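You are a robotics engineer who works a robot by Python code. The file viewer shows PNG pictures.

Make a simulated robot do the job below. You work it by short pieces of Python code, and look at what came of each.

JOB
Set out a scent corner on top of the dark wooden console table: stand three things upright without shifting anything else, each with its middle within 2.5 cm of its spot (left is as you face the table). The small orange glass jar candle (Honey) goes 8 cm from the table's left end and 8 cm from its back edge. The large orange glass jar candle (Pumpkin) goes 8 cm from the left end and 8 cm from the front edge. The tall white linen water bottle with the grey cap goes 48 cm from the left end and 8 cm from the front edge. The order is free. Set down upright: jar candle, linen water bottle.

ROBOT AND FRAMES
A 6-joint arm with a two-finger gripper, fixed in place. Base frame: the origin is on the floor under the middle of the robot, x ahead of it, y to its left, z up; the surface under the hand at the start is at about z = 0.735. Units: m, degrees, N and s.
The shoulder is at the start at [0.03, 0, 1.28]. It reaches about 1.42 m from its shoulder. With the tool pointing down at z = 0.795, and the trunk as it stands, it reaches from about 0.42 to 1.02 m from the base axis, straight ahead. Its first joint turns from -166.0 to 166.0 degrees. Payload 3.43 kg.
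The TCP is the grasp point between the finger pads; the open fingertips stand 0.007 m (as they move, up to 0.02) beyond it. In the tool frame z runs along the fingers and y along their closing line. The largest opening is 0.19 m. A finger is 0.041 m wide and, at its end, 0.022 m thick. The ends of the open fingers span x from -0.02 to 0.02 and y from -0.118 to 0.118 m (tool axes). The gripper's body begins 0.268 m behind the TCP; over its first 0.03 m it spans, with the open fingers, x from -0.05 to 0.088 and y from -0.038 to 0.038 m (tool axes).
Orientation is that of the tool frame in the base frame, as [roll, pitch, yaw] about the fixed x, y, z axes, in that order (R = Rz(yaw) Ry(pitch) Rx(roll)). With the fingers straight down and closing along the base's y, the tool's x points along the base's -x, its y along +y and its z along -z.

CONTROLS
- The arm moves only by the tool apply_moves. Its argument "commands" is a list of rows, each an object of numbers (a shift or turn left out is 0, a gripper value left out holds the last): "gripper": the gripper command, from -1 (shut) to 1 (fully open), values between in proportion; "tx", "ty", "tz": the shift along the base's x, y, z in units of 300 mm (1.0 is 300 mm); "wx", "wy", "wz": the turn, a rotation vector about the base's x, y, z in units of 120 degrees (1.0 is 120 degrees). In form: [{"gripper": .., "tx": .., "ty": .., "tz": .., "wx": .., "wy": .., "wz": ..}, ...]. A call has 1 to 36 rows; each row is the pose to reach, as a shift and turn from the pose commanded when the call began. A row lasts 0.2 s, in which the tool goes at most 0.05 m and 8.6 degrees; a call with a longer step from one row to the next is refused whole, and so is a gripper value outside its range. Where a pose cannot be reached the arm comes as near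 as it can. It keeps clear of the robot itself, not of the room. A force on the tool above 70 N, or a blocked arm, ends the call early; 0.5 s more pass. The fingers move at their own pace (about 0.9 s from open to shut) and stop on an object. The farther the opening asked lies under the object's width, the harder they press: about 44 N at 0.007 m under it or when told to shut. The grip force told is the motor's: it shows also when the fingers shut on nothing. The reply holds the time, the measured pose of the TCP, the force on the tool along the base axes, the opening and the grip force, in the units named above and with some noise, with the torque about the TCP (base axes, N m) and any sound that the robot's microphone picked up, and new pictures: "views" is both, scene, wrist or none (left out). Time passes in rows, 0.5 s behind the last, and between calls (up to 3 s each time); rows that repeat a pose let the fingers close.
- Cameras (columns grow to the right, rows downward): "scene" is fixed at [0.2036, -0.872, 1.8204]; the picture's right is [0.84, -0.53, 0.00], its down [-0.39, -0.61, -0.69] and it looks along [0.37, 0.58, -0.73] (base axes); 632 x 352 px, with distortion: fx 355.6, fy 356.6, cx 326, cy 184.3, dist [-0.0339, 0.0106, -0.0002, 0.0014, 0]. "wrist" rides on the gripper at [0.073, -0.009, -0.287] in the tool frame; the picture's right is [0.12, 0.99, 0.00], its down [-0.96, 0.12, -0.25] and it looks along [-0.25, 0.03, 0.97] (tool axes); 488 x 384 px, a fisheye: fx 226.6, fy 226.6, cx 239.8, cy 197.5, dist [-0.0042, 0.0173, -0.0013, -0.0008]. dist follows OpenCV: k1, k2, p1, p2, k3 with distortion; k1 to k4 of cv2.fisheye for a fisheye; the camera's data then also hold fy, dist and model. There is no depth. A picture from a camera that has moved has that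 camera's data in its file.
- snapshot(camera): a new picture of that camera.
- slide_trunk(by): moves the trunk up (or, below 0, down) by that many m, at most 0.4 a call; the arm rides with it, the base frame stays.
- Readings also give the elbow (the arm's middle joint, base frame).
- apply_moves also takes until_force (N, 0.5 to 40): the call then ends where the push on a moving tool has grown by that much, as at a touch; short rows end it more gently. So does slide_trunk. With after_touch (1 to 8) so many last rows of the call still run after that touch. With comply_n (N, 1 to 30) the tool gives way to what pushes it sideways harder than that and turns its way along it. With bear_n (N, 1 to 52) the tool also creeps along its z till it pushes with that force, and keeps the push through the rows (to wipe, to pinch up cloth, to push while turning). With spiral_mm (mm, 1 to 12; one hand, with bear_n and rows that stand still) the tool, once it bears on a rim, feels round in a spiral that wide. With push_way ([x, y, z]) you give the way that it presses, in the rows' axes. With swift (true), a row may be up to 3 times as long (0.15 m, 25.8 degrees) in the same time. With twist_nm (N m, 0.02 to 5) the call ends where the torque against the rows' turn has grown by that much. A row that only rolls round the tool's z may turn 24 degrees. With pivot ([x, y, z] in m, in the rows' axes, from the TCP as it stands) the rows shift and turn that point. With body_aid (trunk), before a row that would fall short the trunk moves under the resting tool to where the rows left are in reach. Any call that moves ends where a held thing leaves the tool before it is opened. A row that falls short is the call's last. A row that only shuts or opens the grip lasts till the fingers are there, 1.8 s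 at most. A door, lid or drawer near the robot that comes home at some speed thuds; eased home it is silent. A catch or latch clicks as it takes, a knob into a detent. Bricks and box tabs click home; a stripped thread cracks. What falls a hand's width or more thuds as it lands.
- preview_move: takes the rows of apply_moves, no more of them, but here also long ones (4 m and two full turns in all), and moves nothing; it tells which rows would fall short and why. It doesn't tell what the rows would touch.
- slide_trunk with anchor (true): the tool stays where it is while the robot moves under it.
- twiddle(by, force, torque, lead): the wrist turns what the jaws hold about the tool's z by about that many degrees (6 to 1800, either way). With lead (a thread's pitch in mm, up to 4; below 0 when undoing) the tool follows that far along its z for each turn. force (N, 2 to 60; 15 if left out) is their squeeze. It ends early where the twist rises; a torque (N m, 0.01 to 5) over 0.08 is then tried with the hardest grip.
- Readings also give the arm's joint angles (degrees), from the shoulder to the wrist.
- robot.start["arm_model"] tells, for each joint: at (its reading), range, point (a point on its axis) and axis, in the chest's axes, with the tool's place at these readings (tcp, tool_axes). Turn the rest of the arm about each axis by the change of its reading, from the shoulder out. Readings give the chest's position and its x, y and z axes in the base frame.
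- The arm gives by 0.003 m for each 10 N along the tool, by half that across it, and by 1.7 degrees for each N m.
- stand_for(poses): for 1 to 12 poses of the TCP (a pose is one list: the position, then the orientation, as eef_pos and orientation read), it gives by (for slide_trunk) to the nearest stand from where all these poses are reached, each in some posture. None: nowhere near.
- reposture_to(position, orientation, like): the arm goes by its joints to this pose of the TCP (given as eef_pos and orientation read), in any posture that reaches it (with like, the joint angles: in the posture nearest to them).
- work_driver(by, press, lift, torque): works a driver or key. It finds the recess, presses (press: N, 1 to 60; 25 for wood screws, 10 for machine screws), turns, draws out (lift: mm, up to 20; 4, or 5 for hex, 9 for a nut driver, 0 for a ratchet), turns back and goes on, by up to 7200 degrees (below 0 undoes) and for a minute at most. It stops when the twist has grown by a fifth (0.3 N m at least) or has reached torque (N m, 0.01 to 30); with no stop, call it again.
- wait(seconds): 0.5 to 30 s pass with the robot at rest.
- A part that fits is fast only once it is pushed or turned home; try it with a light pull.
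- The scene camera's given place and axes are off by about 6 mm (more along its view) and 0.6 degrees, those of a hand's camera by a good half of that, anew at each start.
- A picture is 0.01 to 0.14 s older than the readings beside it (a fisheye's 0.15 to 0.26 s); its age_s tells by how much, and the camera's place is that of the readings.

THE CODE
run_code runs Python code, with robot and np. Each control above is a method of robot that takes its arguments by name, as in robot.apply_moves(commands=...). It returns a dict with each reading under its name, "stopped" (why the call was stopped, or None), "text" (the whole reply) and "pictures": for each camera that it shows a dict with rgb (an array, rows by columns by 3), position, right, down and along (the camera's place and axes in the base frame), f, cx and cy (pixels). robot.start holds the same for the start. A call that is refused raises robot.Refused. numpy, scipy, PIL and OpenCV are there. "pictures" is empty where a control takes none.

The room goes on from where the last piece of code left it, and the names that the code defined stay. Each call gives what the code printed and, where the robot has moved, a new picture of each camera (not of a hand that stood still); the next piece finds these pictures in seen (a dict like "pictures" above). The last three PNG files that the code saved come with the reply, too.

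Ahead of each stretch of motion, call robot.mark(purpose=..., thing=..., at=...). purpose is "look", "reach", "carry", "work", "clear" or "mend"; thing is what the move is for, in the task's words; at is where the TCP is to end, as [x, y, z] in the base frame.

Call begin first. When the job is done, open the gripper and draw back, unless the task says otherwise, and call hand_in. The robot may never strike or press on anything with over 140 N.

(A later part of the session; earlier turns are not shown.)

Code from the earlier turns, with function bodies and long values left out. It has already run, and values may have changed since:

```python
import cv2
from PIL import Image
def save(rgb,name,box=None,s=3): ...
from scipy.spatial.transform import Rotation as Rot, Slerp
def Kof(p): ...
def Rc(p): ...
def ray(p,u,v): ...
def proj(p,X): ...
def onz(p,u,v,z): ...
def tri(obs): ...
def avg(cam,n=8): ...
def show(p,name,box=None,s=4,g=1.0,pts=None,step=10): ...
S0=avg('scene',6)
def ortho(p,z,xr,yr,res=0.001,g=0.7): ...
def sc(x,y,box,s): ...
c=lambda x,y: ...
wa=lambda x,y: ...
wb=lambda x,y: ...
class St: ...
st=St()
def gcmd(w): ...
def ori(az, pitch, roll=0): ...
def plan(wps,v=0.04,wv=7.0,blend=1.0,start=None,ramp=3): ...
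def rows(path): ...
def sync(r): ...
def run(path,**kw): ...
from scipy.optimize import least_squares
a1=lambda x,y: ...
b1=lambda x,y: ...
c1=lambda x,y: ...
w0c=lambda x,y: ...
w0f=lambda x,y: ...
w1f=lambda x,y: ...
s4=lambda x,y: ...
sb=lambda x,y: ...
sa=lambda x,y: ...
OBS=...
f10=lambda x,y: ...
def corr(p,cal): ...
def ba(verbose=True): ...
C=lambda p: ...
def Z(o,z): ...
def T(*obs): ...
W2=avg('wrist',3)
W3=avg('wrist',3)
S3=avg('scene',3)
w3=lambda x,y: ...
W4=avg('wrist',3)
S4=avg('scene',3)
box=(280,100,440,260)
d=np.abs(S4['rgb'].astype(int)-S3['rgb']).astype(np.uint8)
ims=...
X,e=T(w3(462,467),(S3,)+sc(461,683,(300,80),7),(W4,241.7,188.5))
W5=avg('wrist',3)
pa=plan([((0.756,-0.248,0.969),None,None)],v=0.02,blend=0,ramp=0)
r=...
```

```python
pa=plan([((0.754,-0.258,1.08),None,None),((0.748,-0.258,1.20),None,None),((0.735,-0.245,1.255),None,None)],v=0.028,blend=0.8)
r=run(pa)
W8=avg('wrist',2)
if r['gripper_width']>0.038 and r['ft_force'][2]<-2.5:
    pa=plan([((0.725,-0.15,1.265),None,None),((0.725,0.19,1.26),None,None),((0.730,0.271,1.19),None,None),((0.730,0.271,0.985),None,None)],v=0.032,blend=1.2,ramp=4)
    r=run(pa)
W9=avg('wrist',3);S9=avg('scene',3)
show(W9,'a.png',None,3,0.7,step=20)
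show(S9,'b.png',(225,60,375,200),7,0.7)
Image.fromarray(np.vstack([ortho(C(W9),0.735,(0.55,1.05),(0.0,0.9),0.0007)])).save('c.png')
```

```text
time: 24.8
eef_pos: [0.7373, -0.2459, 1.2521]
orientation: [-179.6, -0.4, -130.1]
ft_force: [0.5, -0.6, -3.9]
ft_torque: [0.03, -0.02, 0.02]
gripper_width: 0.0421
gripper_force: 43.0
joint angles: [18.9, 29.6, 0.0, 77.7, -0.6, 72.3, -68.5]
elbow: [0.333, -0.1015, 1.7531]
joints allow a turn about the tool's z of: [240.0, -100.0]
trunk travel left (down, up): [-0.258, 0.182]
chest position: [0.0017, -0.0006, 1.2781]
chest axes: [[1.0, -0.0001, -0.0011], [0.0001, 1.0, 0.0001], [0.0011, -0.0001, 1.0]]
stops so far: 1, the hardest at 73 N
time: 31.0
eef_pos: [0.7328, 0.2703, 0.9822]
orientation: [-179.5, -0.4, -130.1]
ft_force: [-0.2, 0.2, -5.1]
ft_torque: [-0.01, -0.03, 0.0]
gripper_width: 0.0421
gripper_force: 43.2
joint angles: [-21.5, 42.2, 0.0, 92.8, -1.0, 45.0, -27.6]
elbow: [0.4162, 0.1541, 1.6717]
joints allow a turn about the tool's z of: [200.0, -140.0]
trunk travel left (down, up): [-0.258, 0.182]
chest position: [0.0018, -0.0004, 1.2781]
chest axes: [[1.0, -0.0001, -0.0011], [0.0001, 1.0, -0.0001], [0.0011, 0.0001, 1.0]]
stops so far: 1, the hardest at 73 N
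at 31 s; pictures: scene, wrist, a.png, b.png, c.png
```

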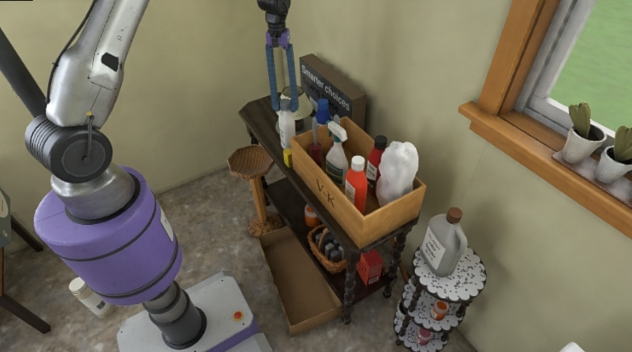

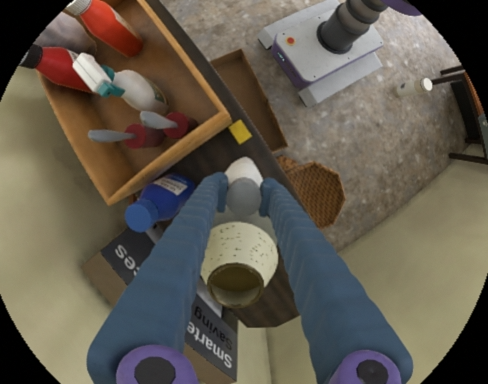

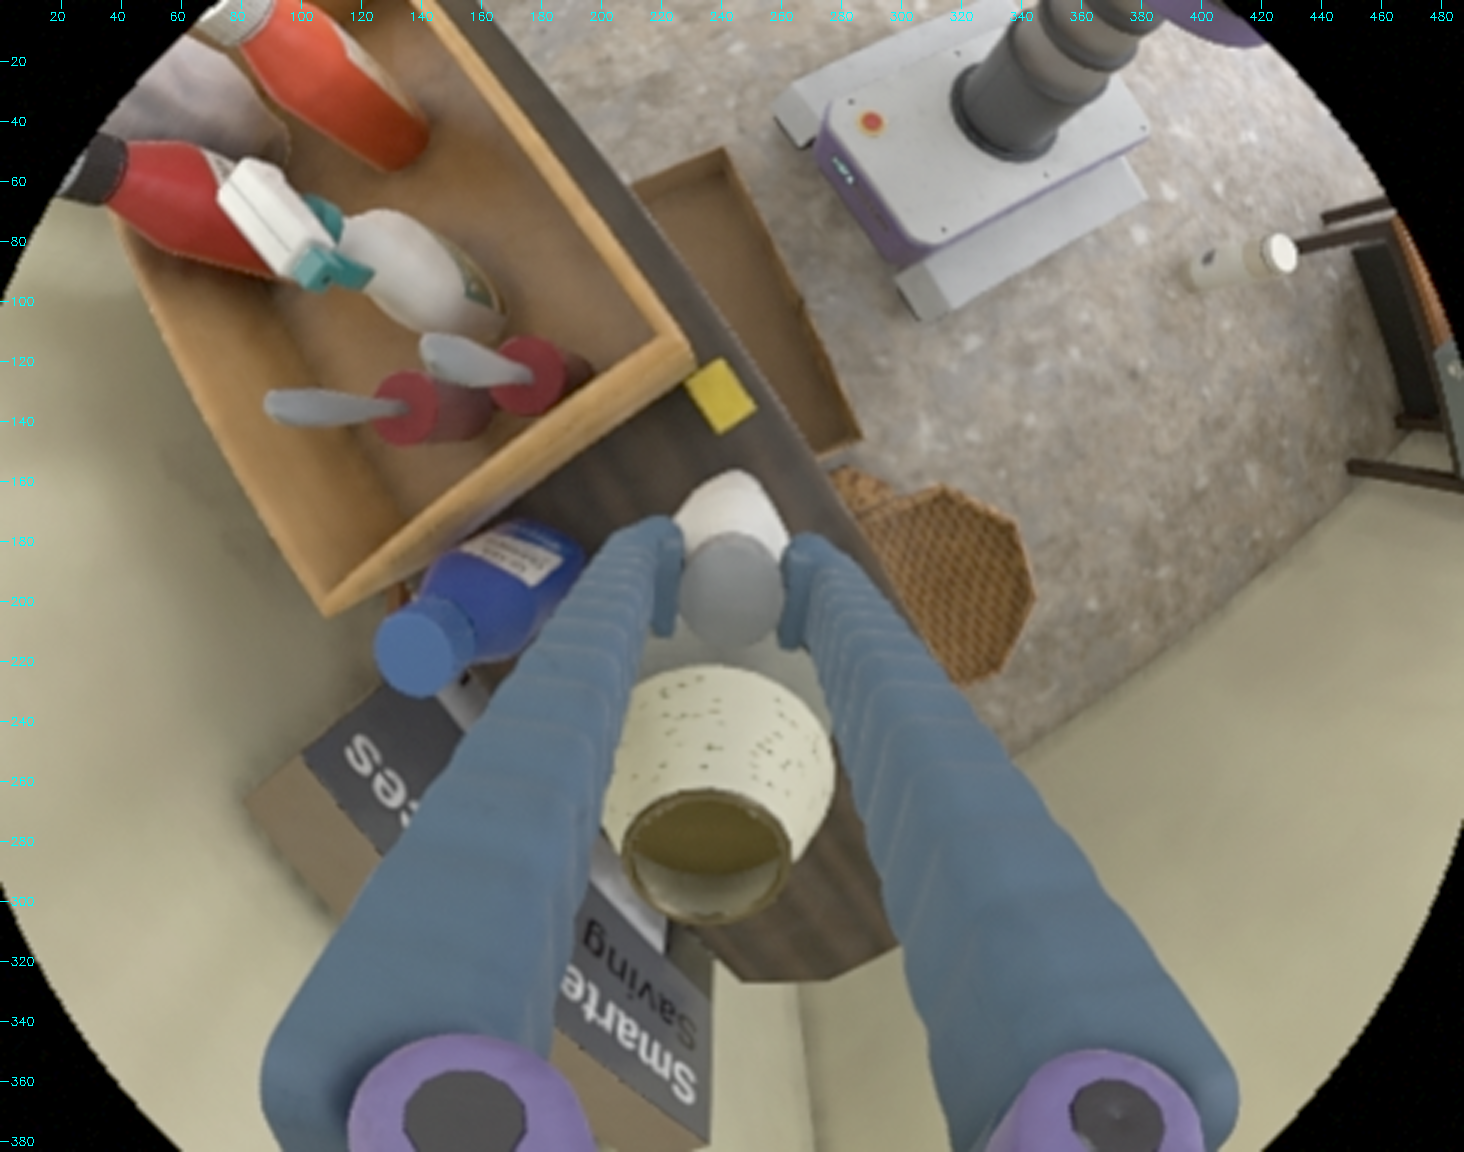

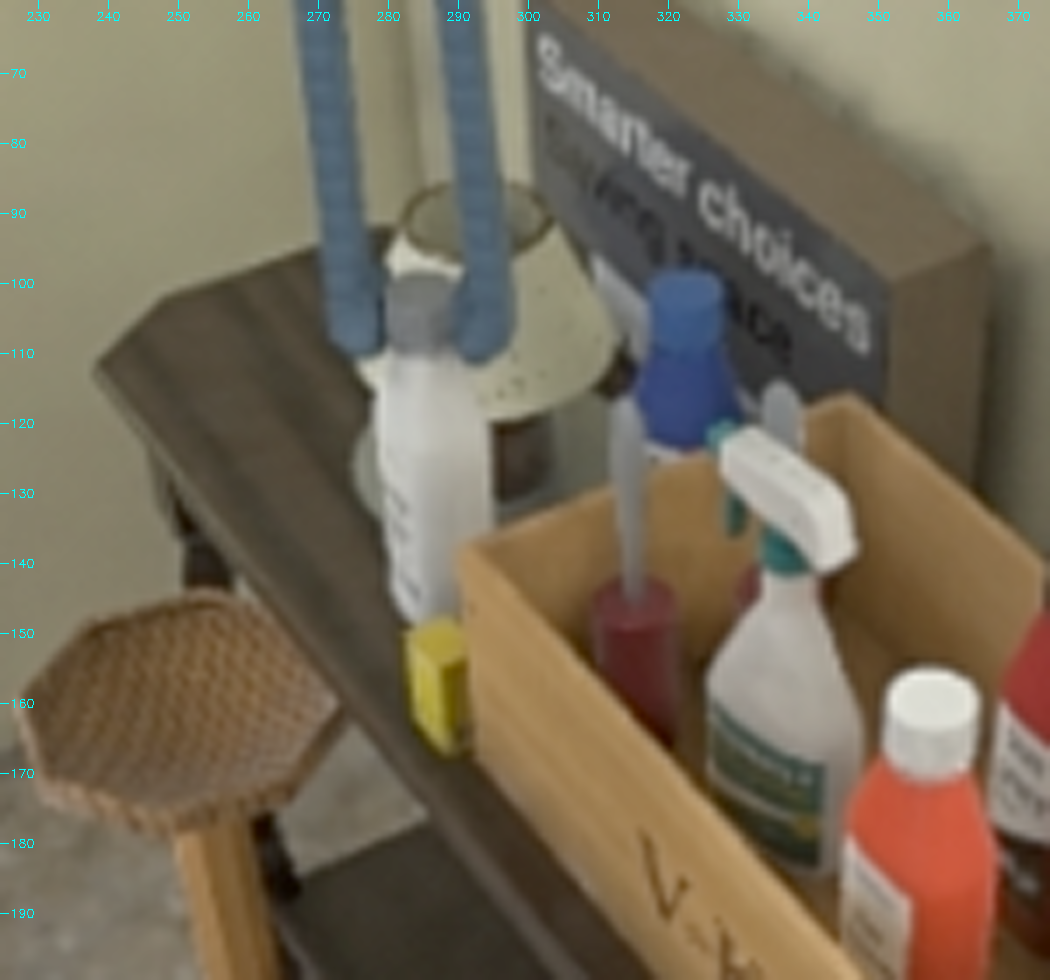

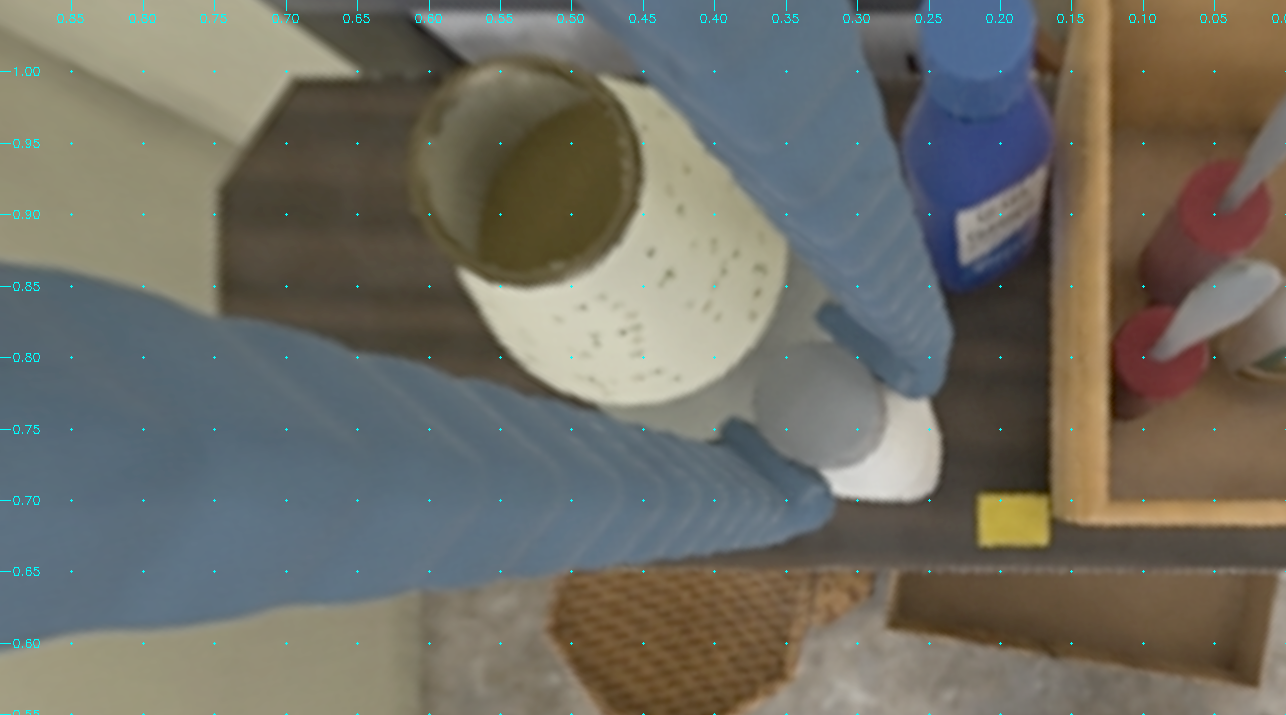

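```python
def line(p,step,w=None):
    p=np.array(p,float);n=max(1,int(np.ceil(np.linalg.norm(p-st.p)/step)))
    return [(st.p+(p-st.p)*(i+1)/n,st.R,st.w if w is None else w) for i in range(n)]
r=run(line((0.730,0.271,0.945),0.003),until_force=3.5)
```

```text
STOP/short stopped in row 12: the force on the tool changed by as much as was asked; the commanded pose now lies on the row's line, as far along as the tool got [-0.0026  0.0014 -0.0092]
time: 33.8
eef_pos: [0.7326, 0.2696, 0.9542]
orientation: [-179.5, -0.4, -130.1]
ft_force: [0.9, 0.5, -3.3]
ft_torque: [0.01, -0.01, 0.0]
gripper_width: 0.0421
gripper_force: 42.9
joint angles: [-21.5, 44.0, 0.0, 93.7, -1.0, 42.4, -27.6]
elbow: [0.4296, 0.156, 1.66]
joints allow a turn about the tool's z of: [200.0, -140.0]
trunk travel left (down, up): [-0.257, 0.183]
chest position: [0.0018, -0.0003, 1.2781]
chest axes: [[1.0, -0.0001, -0.0011], [0.0001, 1.0, -0.0002], [0.0011, 0.0002, 1.0]]
stops so far: 1, the hardest at 73 N
stopped in row 12: the force on the tool changed by as much as was asked; the commanded pose now lies on the row's line, as far along as the tool got
at 34 s; pictures: scene, wrist
```

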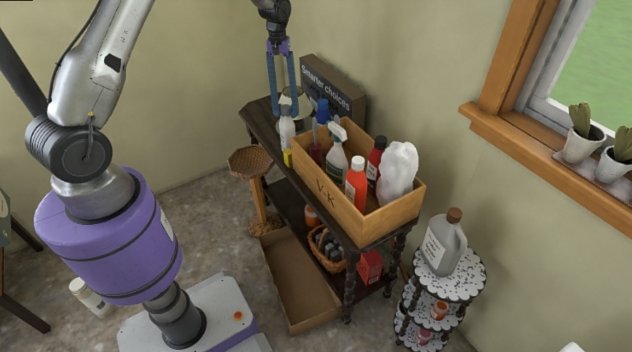

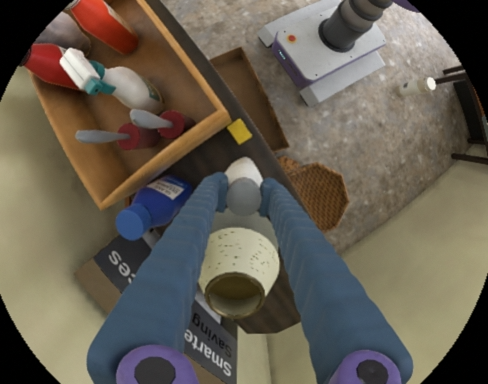

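```python
show(W4,'a.png',(70,135,200,280),8,0.8)
show(W5,'b.png',(70,60,220,185),8,0.8)
show(W8,'c.png',None,3,0.9,step=20)
```

```text
at 34 s; pictures: a.png, b.png, c.png
```

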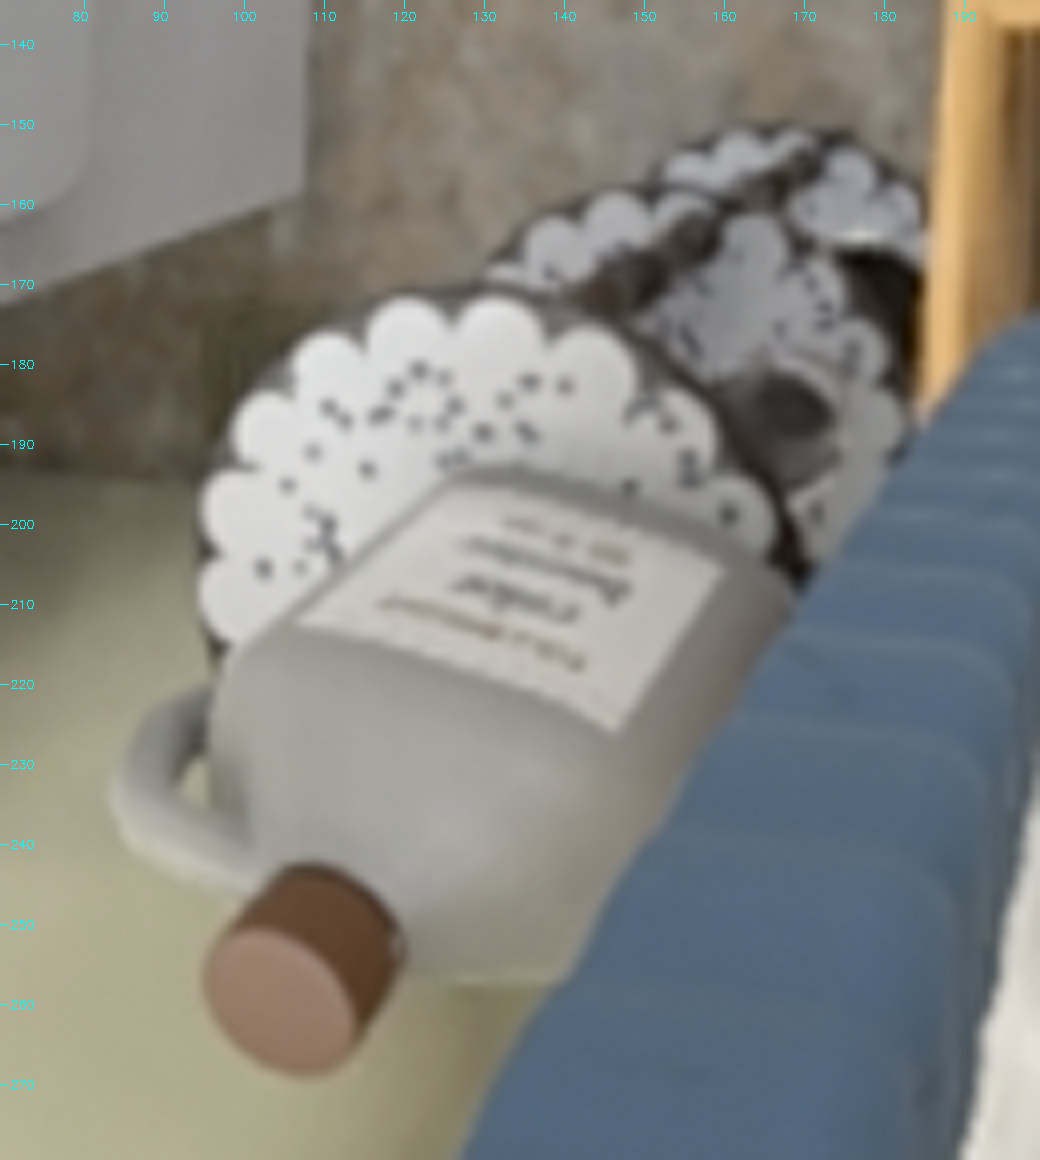

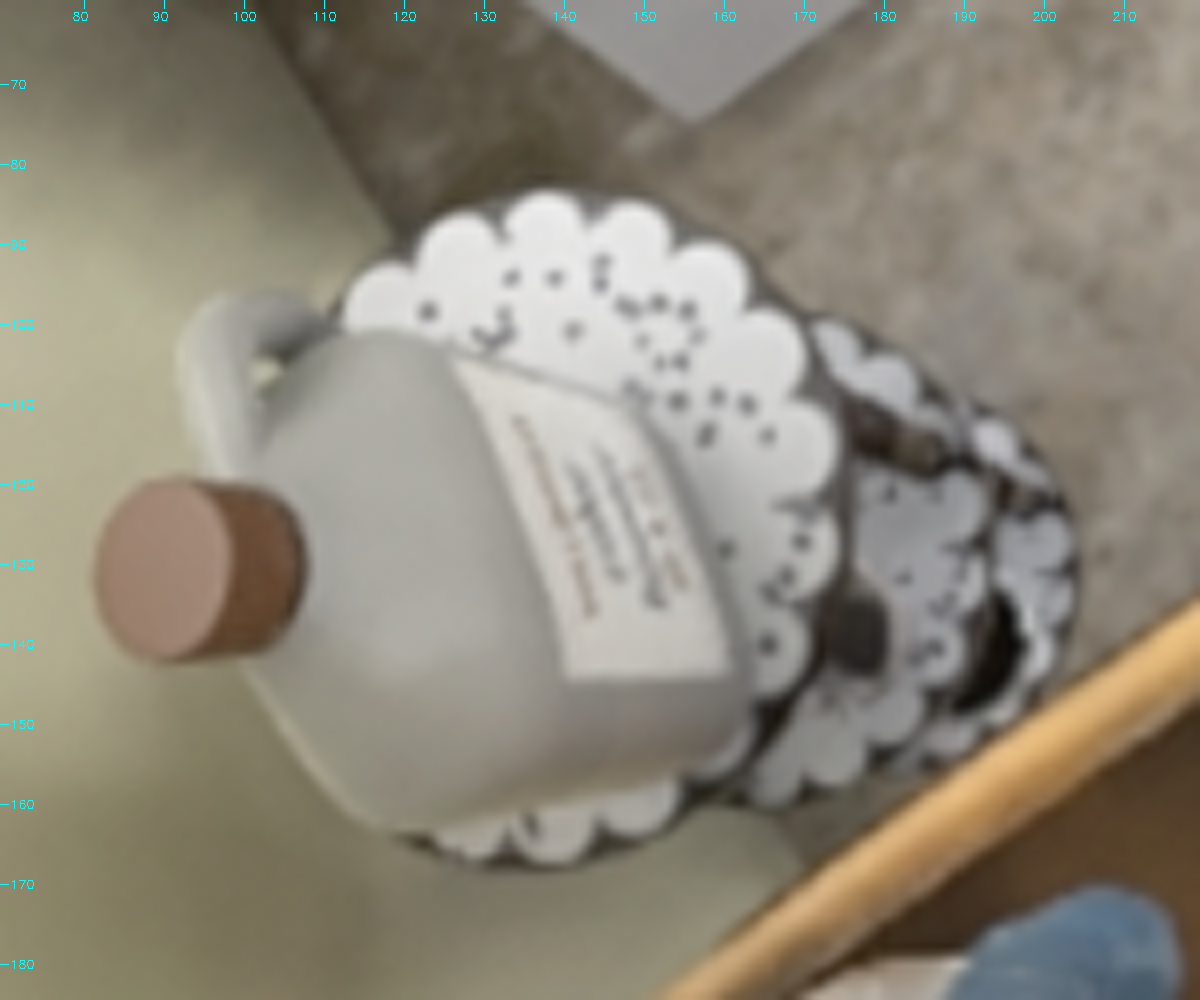

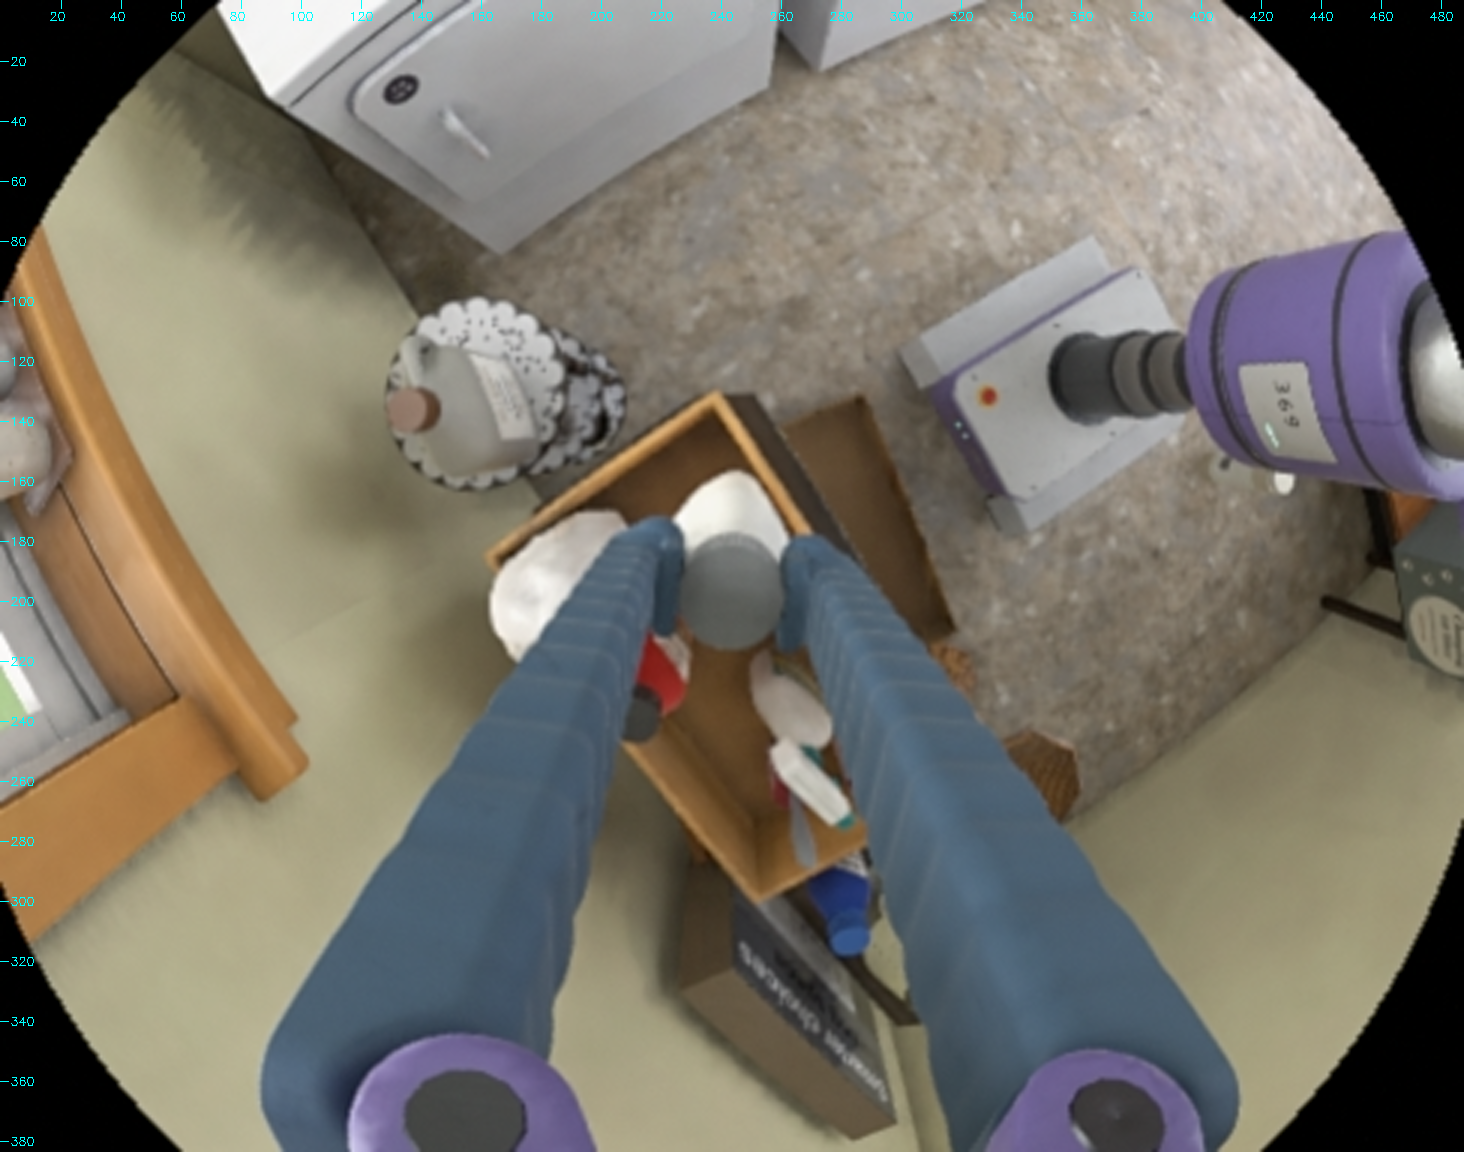

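```python
a4=lambda x,y:(W4,)+sc(x,y,(70,135),8)
a5=lambda x,y:(W5,)+sc(x,y,(70,60),8)
w8=lambda x,y:(W8,)+sc(x,y,(0,0),3)
w9=lambda x,y:(W9,)+sc(x,y,(0,0),3)
OBS['juglab']+=[a4(452,484),a5(618,406)];OBS['juglab2']+=[a4(297,623),a5(452,358)]
OBS['jugcap']=[sa(561,139),a4(280,1002),a5(165,570)]
OBS['dot1']=[sa(494,722),a4(368,469),a5(573,330)]
OBS['dot2']=[sa(526,770),a4(289,486),a5(556,278)]
OBS['estop']+=[w8(988,396),w9(871,122)];OBS['scrFL']+=[w9(944,229)];OBS['scrFR']+=[w9(851,101)];OBS['scrML']+=[w9(1046,175)]
OBS['crateFR']+=[w8(717,392)];OBS['crateBR']+=[w8(485,556)];OBS['crateBL']+=[w8(759,902),w9(328,618)]
OBS['boxFR']+=[w8(863,395),w9(723,146)];OBS['boxFL']+=[w9(863,437)];OBS['bluecap']+=[w9(416,652)];OBS['lamp']+=[w9(706,857)]
OBS['signFR']+=[w9(303,752)];OBS['wash2']=[a5(694,126),w1f(414,499),w8(501,254)]
CAL,PT=ba()
zt=(PT['dot1'][2]+PT['dot2'][2])/2
def grid(ps,zs,xr,yr,res): return np.vstack([np.hstack([ortho(C(p),z,xr,yr,res) for p in ps]) for z in zs])
Image.fromarray(grid([S0,W4,W5],[zt,0.39,0.10],(0.75,1.2),(-0.75,-0.3),0.001)).save('a.png')
```

```text
tblFL [0.6542 0.6982 0.7339] [0.8 0.  0.3]
tblL [0.7323 0.7524 0.7324] [0.3 0.2 0.1]
tblFR [ 0.6519 -0.3158  0.7335] [0.4 0.2]
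crateFL [0.6862 0.1626 0.905 ] [0.2 0.2 0.6]
crateFR [ 0.6879 -0.3342  0.9052] [0.6 0.3 0.7 1.2]
crateBL [0.9648 0.1659 0.9045] [0.6 0.9 0.3 0.4]
crateBR [ 0.9664 -0.3334  0.9049] [0.3 0.2 0.4]
whitecap [ 0.7804 -0.1723  0.9959] [0.7 0.4]
blackcap [ 0.8971 -0.1427  1.016 ] [0. 0.]
lamp [0.8384 0.4092 0.9416] [0.1 0.1 0.3 0.3]
yel [0.685  0.195  0.8126] [0.5 1.4 1.4]
greycap [ 0.7577 -0.2717  0.9858] [0.3 0.2]
bluecap [0.8789 0.2179 0.9762] [0.8 0.2 0.1]
estop [ 0.2262 -0.0785  0.2443] [0.  0.4 0.4 0.3 0.5]
scrFL [0.2302 0.1287 0.238 ] [0.2 0.1 0.4 0.6]
scrFR [ 0.2303 -0.1277  0.2387] [0.1 0.1 0.4 0.4]
scrML [0.0054 0.1293 0.2372] [0.1 0.3 0.6]
scrMR [ 0.0066 -0.128   0.2408] [0.2 0.4]
boxFR [ 0.4202 -0.2055  0.1198] [0.6 0.5 0.1 0.7 0.2]
boxFL [0.5098 0.3539 0.1247] [1.  0.3 0.6 0.3]
signFL [1.0376 0.7002 0.9281] [0.1 0.1]
signFR [1.0408 0.2264 0.9227] [0.6 0.6 0.9 2.1]
stoolF [0.4807 0.4672 0.5666] [0.5 0.7]
stoolL [0.5796 0.6111 0.575 ] [0.1 0.1]
stoolFR [0.535  0.386  0.5645] [0.4 0.6]
wash1 [ 0.1544 -0.9328  0.0348] [0.1 0.1]
juglab [ 0.883  -0.534   0.6966] [0.2 0.9 1.  1.3]
juglab2 [ 0.8848 -0.5319  0.8244] [0.4 0.3 0.5 0.4]
jugcap [ 0.9331 -0.4886  0.9403] [0.2 0.3 0.5]
dot1 [ 0.8934 -0.5858  0.6562] [0.1 0.5 1.2]
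dot2 [ 0.8905 -0.6114  0.6584] [1.  3.7 0.4]
wash2 [ 0.8984 -0.9405  0.0227] [1.5 0.6 0.5]
known [0.6486 0.7952]
known [0.6469 0.9726]
cal [-0.0022  0.0032  0.0025 -0.0021 -0.0018  0.0069  0.0006 -0.0006  0.002   0.0036  0.0008  0.0041]
at 34 s; pictures: a.png
```

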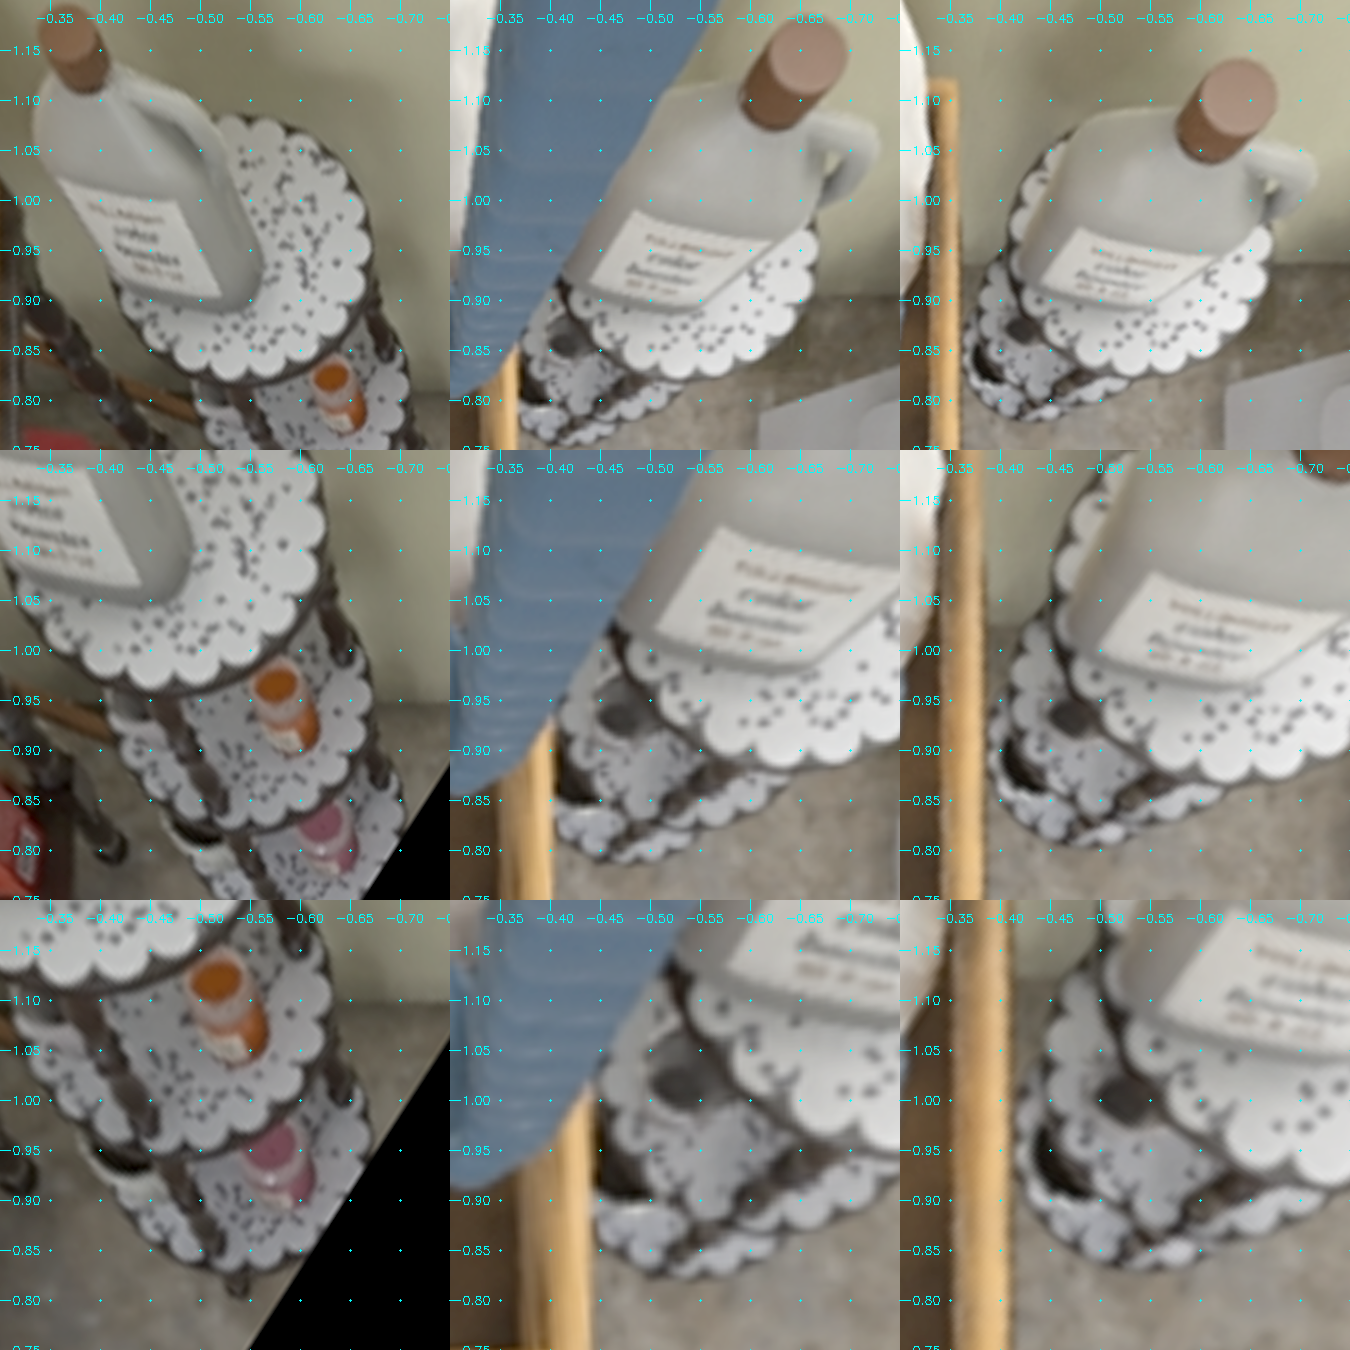

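```python
AM=robot.start['arm_model'];JI=[0,1,3,4,5,6]
def fk(q,cz):
    R=np.eye(3);t=np.array([0.001,0,cz]);pts=[]
    for j,qj in zip(JI,q):
        a=np.array(AM['axis'][j]);a=a/np.linalg.norm(a);p=np.array(AM['point'][j]);pts.append(R@p+t)
        Rj=Rot.from_rotvec(a*np.radians(qj-AM['at'][j])).as_matrix();t=t+R@(p-Rj@p);R=R@Rj
    return R@np.array(AM['tcp'])+t,R@np.array(AM['tool_axes']).T,pts
LO=np.array([AM['range'][j][0] for j in JI]);HI=np.array([AM['range'][j][1] for j in JI])
def ik(p,R,cz,q0):
    def f(q):
        a,b,_=fk(q,cz);return np.r_[(a-p)*1000,np.degrees((Rot.from_matrix(b)*R.inv()).as_rotvec())*3]
    s=least_squares(f,np.clip(q0,LO+.01,HI-.01),bounds=(LO,HI),xtol=1e-5,ftol=1e-5);return s.x,np.linalg.norm(s.fun)
def qnow(): return np.array(st.last['joint angles'])[JI]
def dbox(P,lo,hi):
    d=np.maximum(np.array(lo)-P,P-np.array(hi));return np.linalg.norm(np.maximum(d,0),axis=1)+np.minimum(d.max(1),0)
def dcyl(P,x,y,r,z0,z1):
    d=np.stack([np.hypot(P[:,0]-x,P[:,1]-y)-r,np.maximum(z0-P[:,2],P[:,2]-z1)],1);return np.linalg.norm(np.maximum(d,0),axis=1)+np.minimum(d.max(1),0)
OB={'top':(dbox,(0.652,-0.37,0.62),(0.994,0.752,0.735)),'shelf':(dbox,(0.665,-0.33,0.0),(0.98,0.71,0.22)),'legR':(dcyl,0.69,-0.30,0.035,0,0.7),'legL':(dcyl,0.69,0.68,0.035,0,0.7),
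'crate':(dbox,(0.686,-0.336,0.735),(0.966,0.166,0.906)),'stuff':(dbox,(0.75,-0.33,0.735),(0.96,0.14,1.04)),'linen':(dcyl,0.731,0.27,0.036,0.735,0.92),'linencap':(dcyl,0.731,0.27,0.023,0.735,0.976),'blue':(dcyl,0.879,0.218,0.04,0.735,0.98),
'yellow':(dcyl,0.685,0.195,0.026,0.735,0.815),'lamp':(dcyl,0.838,0.409,0.1,0.735,0.945),'stool':(dcyl,0.595,0.49,0.125,0.5,0.578),'stoolleg':(dcyl,0.595,0.49,0.035,0,0.5),'dryer':(dbox,(0.14,-1.7,0),(0.91,-0.89,1.0)),
'tier3':(dcyl,0.952,-0.541,0.136,0.635,0.657),'tier2':(dcyl,0.952,-0.541,0.136,0.37,0.39),'post1':(dcyl,0.845,-0.52,0.015,0,0.65),'post2':(dcyl,0.995,-0.645,0.015,0,0.65),'jug':(dbox,(0.88,-0.6,0.657),(0.99,-0.41,0.945)),
'sign':(dbox,(1.035,0.22,0),(1.15,0.705,0.93)),'wall':(dbox,(1.14,-2,0),(2,2,3)),'sill':(dbox,(1.02,-2,1.15),(1.2,-0.4,1.4)),'basket':(dbox,(0.68,-0.15,0.22),(0.9,0.15,0.42)),'cbox':(dbox,(0.42,-0.24,0),(0.72,0.36,0.13)),'base':(dbox,(-0.3,-0.27,0),(0.29,0.27,0.26))}
def body(p,R,w,pts,held=None):
    S=[];Rm=R.as_matrix()
    for s in np.linspace(0,1,16):
        for sg in(-1,1):
            for xx in(-.009,.009): S.append((p+Rm@[xx,sg*((w/2+0.0115)*(1-s)+0.026*s),0.008-0.276*s],0.0125+0.003*(s>0.1),'finger'))
    for zz in(-0.30,-0.34,-0.38): S.append((p+Rm@[0,0,zz],0.06,'body'))
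    S.append((p+Rm@[0.073,-0.009,-0.30],0.045,'cam'))
    S.append((pts[4],0.075,'wrist'))
    for s in np.linspace(0,1,8): S.append((pts[2]*s+pts[4]*(1-s),0.06+0.03*s,'fore'));S.append((pts[2]*s+pts[1]*(1-s),0.085,'upper'))
    if held:
        for dz in held[1]: S.append((p+[0,0,dz],held[0],'held'))
    return np.array([s[0] for s in S]),np.array([s[1] for s in S]),[s[2] for s in S]
def check(path,cz,q=None,held=None,wmin=0,lim=0.06,every=4):
    q=qnow() if q is None else q;best={};dq=0
    for i,(p,R,w) in enumerate(path):
        q2,e=ik(p,R,cz,q);dq=max(dq,np.abs(q2-q).max());q=q2;pts=fk(q,cz)[2]
        if e>1 or i%every==0 or i==len(path)-1: print(i,np.round(p,3),np.round(q),'err %.1f'%e)
        Pp,rad,nm=body(p,R,max(w,wmin),pts,held)
        for k,o in OB.items():
            d=o[0](Pp,*o[1:])-rad;j=d.argmin()
            if k not in best or d[j]<best[k][0]: best[k]=(round(float(d[j]),3),nm[j],i)
    print({k:v for k,v in best.items() if v[0]<lim},'max dq',round(dq,1));return q
print(fk(qnow(),1.278)[0],st.p)
cS=np.array([0.92,-0.596,0.44]);azS=20;piS=40
hd=np.array([np.cos(np.radians(azS)),np.sin(np.radians(azS)),0])
preS=cS-0.16*hd+[0,0,0.07]
paA=plan([((0.732,0.27,1.045),None,None,0.03),((0.70,0.2,1.09),ori(44,86),None),((0.68,-0.3,1.07),ori(15,58),0.085),((0.72,-0.56,0.95),ori(15,45),None),(preS+[0,0,0.25],ori(azS,piS),None)],v=0.045,blend=1.0,start=(st.p,st.R,0.08))
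q=check(paA,1.278)
q=check([(preS,ori(azS,piS),0.085),(cS-0.08*hd+[0,0,0.03],ori(azS,piS),0.085),(cS,ori(azS,piS),0.085)],1.028,q,every=1)
print(len(paA),robot.preview_move(commands=rows(paA[:36]))['text'])
```

```text
[0.7299 0.2703 0.9562] [0.7326 0.2696 0.9542]
0 [0.733 0.27  0.962] [-21.  44.  93.  -1.  43. -28.] err 0.0
4 [0.722 0.248 1.052] [-20.  36.  95.   0.  48. -29.] err 0.0
8 [0.696 0.096 1.086] [ -6.  25. 112.   8.  35. -38.] err 0.0
12 [ 0.689 -0.08   1.079] [ 14.  22. 122.  31.  23. -70.] err 0.0
16 [ 0.682 -0.255  1.07 ] [  34.   26.  122.   63.   26. -109.] err 0.0
20 [ 0.698 -0.418  1.015] [  49.   39.  112.   75.   35. -130.] err 0.0
24 [ 0.725 -0.563  0.929] [  57.   56.   92.   74.   45. -134.] err 0.0
28 [ 0.762 -0.637  0.789] [  60.   76.   67.   70.   52. -132.] err 0.0
30 [ 0.77  -0.651  0.76 ] [  60.   81.   60.   68.   54. -130.] err 0.0
{'stuff': (0.026, 'finger', 6), 'linen': (0.024, 'finger', 0), 'linencap': (0.013, 'finger', 0), 'blue': (0.052, 'finger', 1), 'lamp': (0.059, 'finger', 0), 'dryer': (0.058, 'wrist', 30)} max dq 11.0
0 [ 0.77  -0.651  0.51 ] [  60.   81.   60.   68.   54. -130.] err 0.0
1 [ 0.845 -0.623  0.47 ] [  55.   86.   51.   69.   52. -125.] err 0.0
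2 [ 0.92  -0.596  0.44 ] [  50.   93.   38.   67.   52. -116.] err 0.0
{'dryer': (0.055, 'wrist', 0), 'tier2': (0.025, 'finger', 2), 'post1': (0.018, 'finger', 2), 'post2': (0.018, 'finger', 2)} max dq 12.8
31 every row is in reach
at 34 s; pictures: scene, wrist
```

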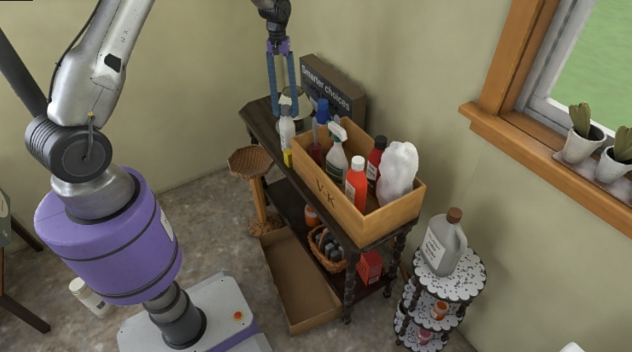

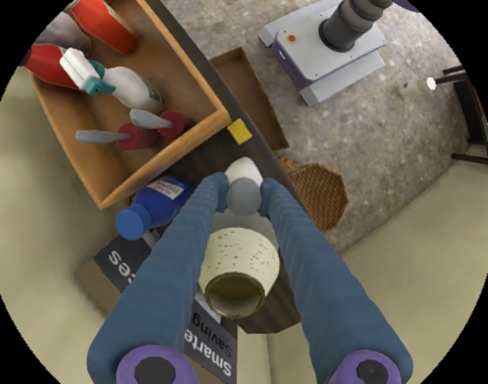

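```python
print('handle',T(w1f(238,461),w8(450,118),(W3,)+sc(575,685,(0,40),6)))
robot.mark(purpose='clear',thing='linen water bottle',at=[0.732,0.27,1.05])
p=st.p+[0,0,-0.001]
r=run([(p,st.R,0.0),(p,st.R,0.08)])
preS=np.array([0.765,-0.642,0.52])
paA=plan([((0.732,0.27,1.06),None,None,0.03),((0.70,0.2,1.105),ori(44,86),None),((0.675,-0.3,1.08),ori(15,58),0.085),((0.715,-0.56,0.95),ori(14,45),None),(preS+[0,0,0.25],ori(16,piS),None)],v=0.045,blend=1.0)
if r['gripper_width']>0.07:
    robot.mark(purpose='reach',thing='small orange glass jar candle (Honey)',at=[0.92,-0.596,0.44])
    r=run(paA)
W10=avg('wrist',3);S10=avg('scene',3)
show(W10,'a.png',None,3,0.8,step=20)
```

```text
handle (array([ 0.7582, -0.8651,  0.7186]), array([0.0015, 0.0026, 0.003 ]))
time: 34.7
eef_pos: [0.7312, 0.2715, 0.9533]
orientation: [-179.6, -0.4, -130.1]
ft_force: [0.2, 0.1, -0.2]
ft_torque: [0.04, 0.02, 0.01]
gripper_width: 0.0794
gripper_force: 0.0
joint angles: [-21.5, 44.0, 0.0, 93.7, -1.0, 42.3, -27.5]
elbow: [0.4282, 0.1571, 1.6578]
joints allow a turn about the tool's z of: [200.0, -140.0]
trunk travel left (down, up): [-0.257, 0.183]
chest position: [0.0018, -0.0004, 1.2781]
chest axes: [[1.0, -0.0001, -0.0011], [0.0001, 1.0, -0.0001], [0.0011, 0.0001, 1.0]]
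stops so far: 1, the hardest at 73 N
time: 41.3
eef_pos: [0.7649, -0.6428, 0.7697]
orientation: [179.9, 50.1, -163.7]
ft_force: [-0.5, -0.1, 0.4]
ft_torque: [-0.05, 0.04, -0.04]
gripper_width: 0.0858
gripper_force: 0.1
joint angles: [59.5, 76.8, 0.0, 68.4, 74.1, 50.5, -134.2]
elbow: [0.3163, -0.4869, 1.3662]
joints allow a turn about the tool's z of: [300.0, -40.0]
trunk travel left (down, up): [-0.257, 0.183]
chest position: [0.0019, 0.0001, 1.2792]
chest axes: [[1.0, 0.0001, -0.0007], [-0.0001, 1.0, -0.0003], [0.0007, 0.0003, 1.0]]
stops so far: 1, the hardest at 73 N
at 41 s; pictures: scene, wrist, a.png
```

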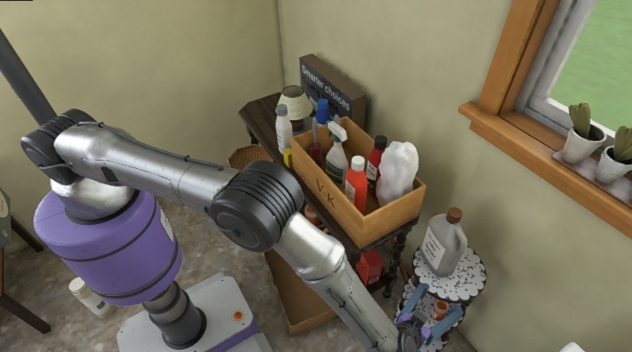

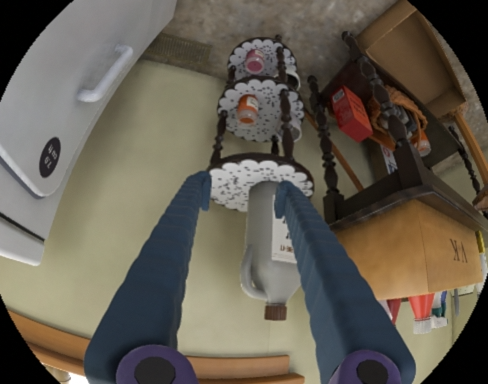

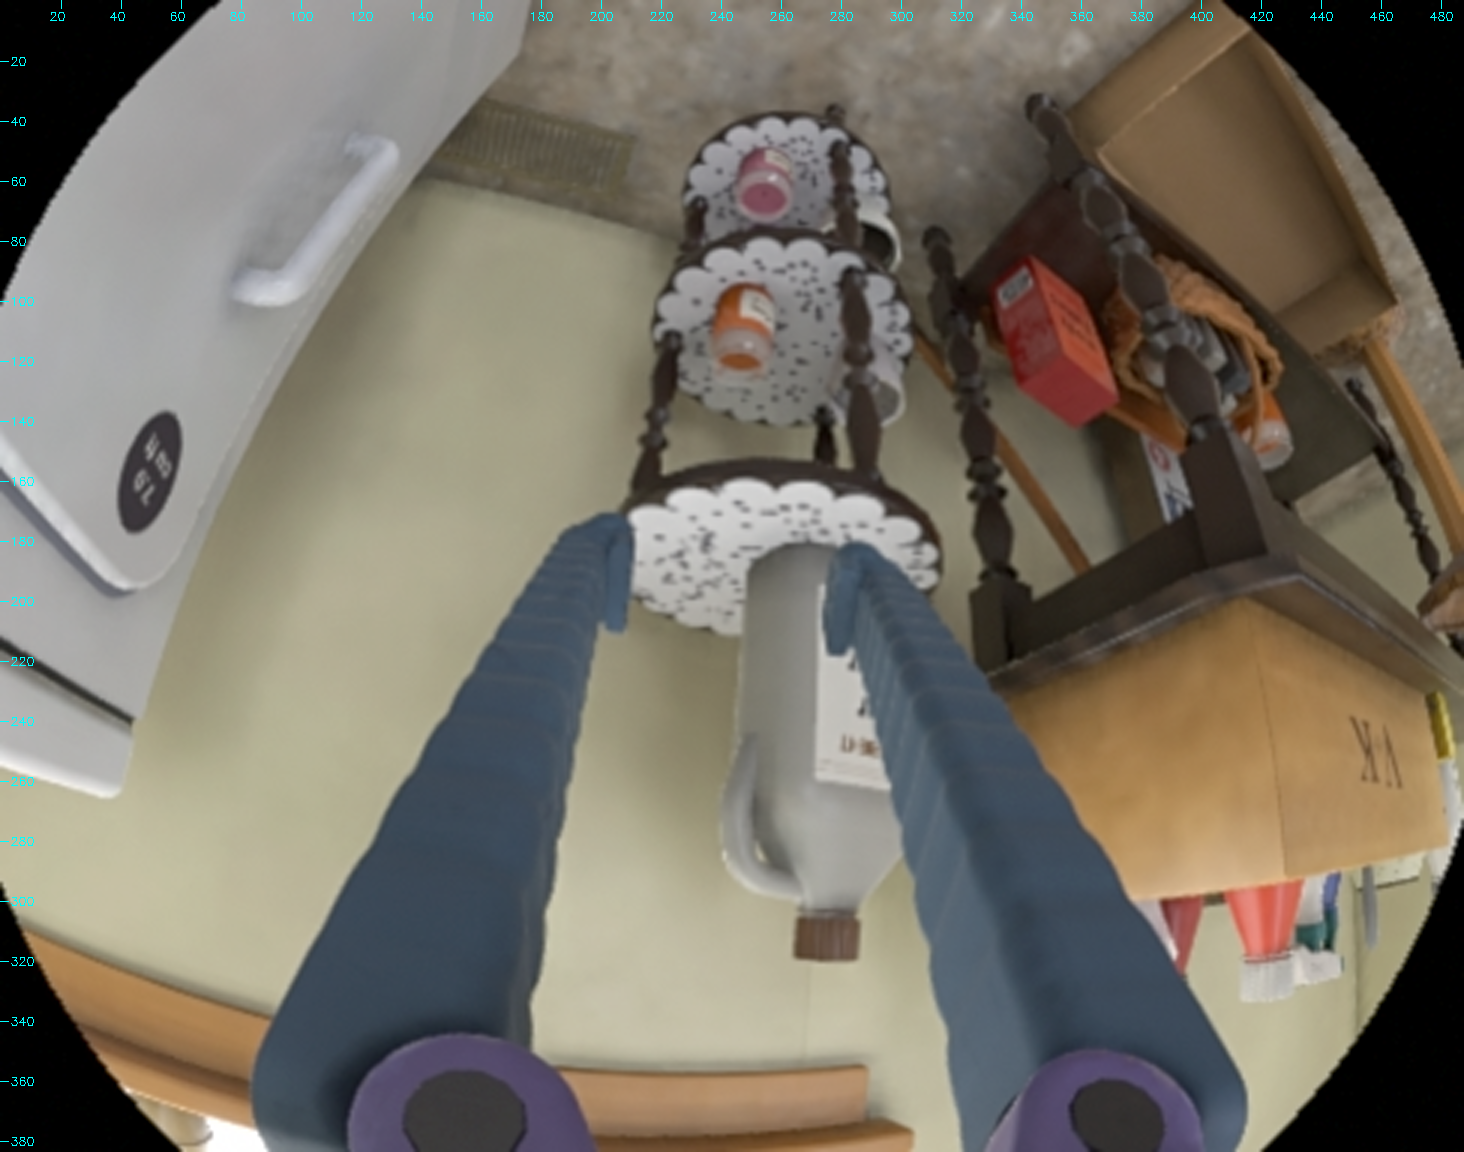

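```python
OB['handle']=(dcyl,0.758,-0.868,0.015,0.54,0.74)
def slide(by,**kw):
    z0=st.last['chest position'][2];r=robot.slide_trunk(by=by,**kw);st.last=r;print(r['text']);sync(r);return r
r=slide(-0.25)
W11=avg('wrist',6);S11=avg('scene',2)
show(W11,'a.png',None,3,0.7,step=20)
show(W11,'b.png',(185,110,335,250),8,0.8)
show(W10,'c.png',(200,60,320,170),9,0.8)
```

```text
time: 45.2
eef_pos: [0.7657, -0.6434, 0.5215]
orientation: [-180.0, 50.0, -163.9]
ft_force: [0.2, -0.3, 0.3]
ft_torque: [0.06, -0.02, -0.02]
gripper_width: 0.0858
gripper_force: 0.0
joint angles: [59.5, 76.6, 0.0, 68.6, 74.3, 50.3, -134.3]
elbow: [0.3186, -0.4886, 1.1194]
trunk travel left (down, up): [-0.007, 0.433]
chest position: [0.0, -0.0012, 1.0281]
chest axes: [[1.0, 0.0001, -0.0008], [-0.0001, 1.0, 0.0003], [0.0008, -0.0003, 1.0]]
stops so far: 1, the hardest at 73 N
at 45 s; pictures: scene, wrist, a.png, b.png, c.png
```

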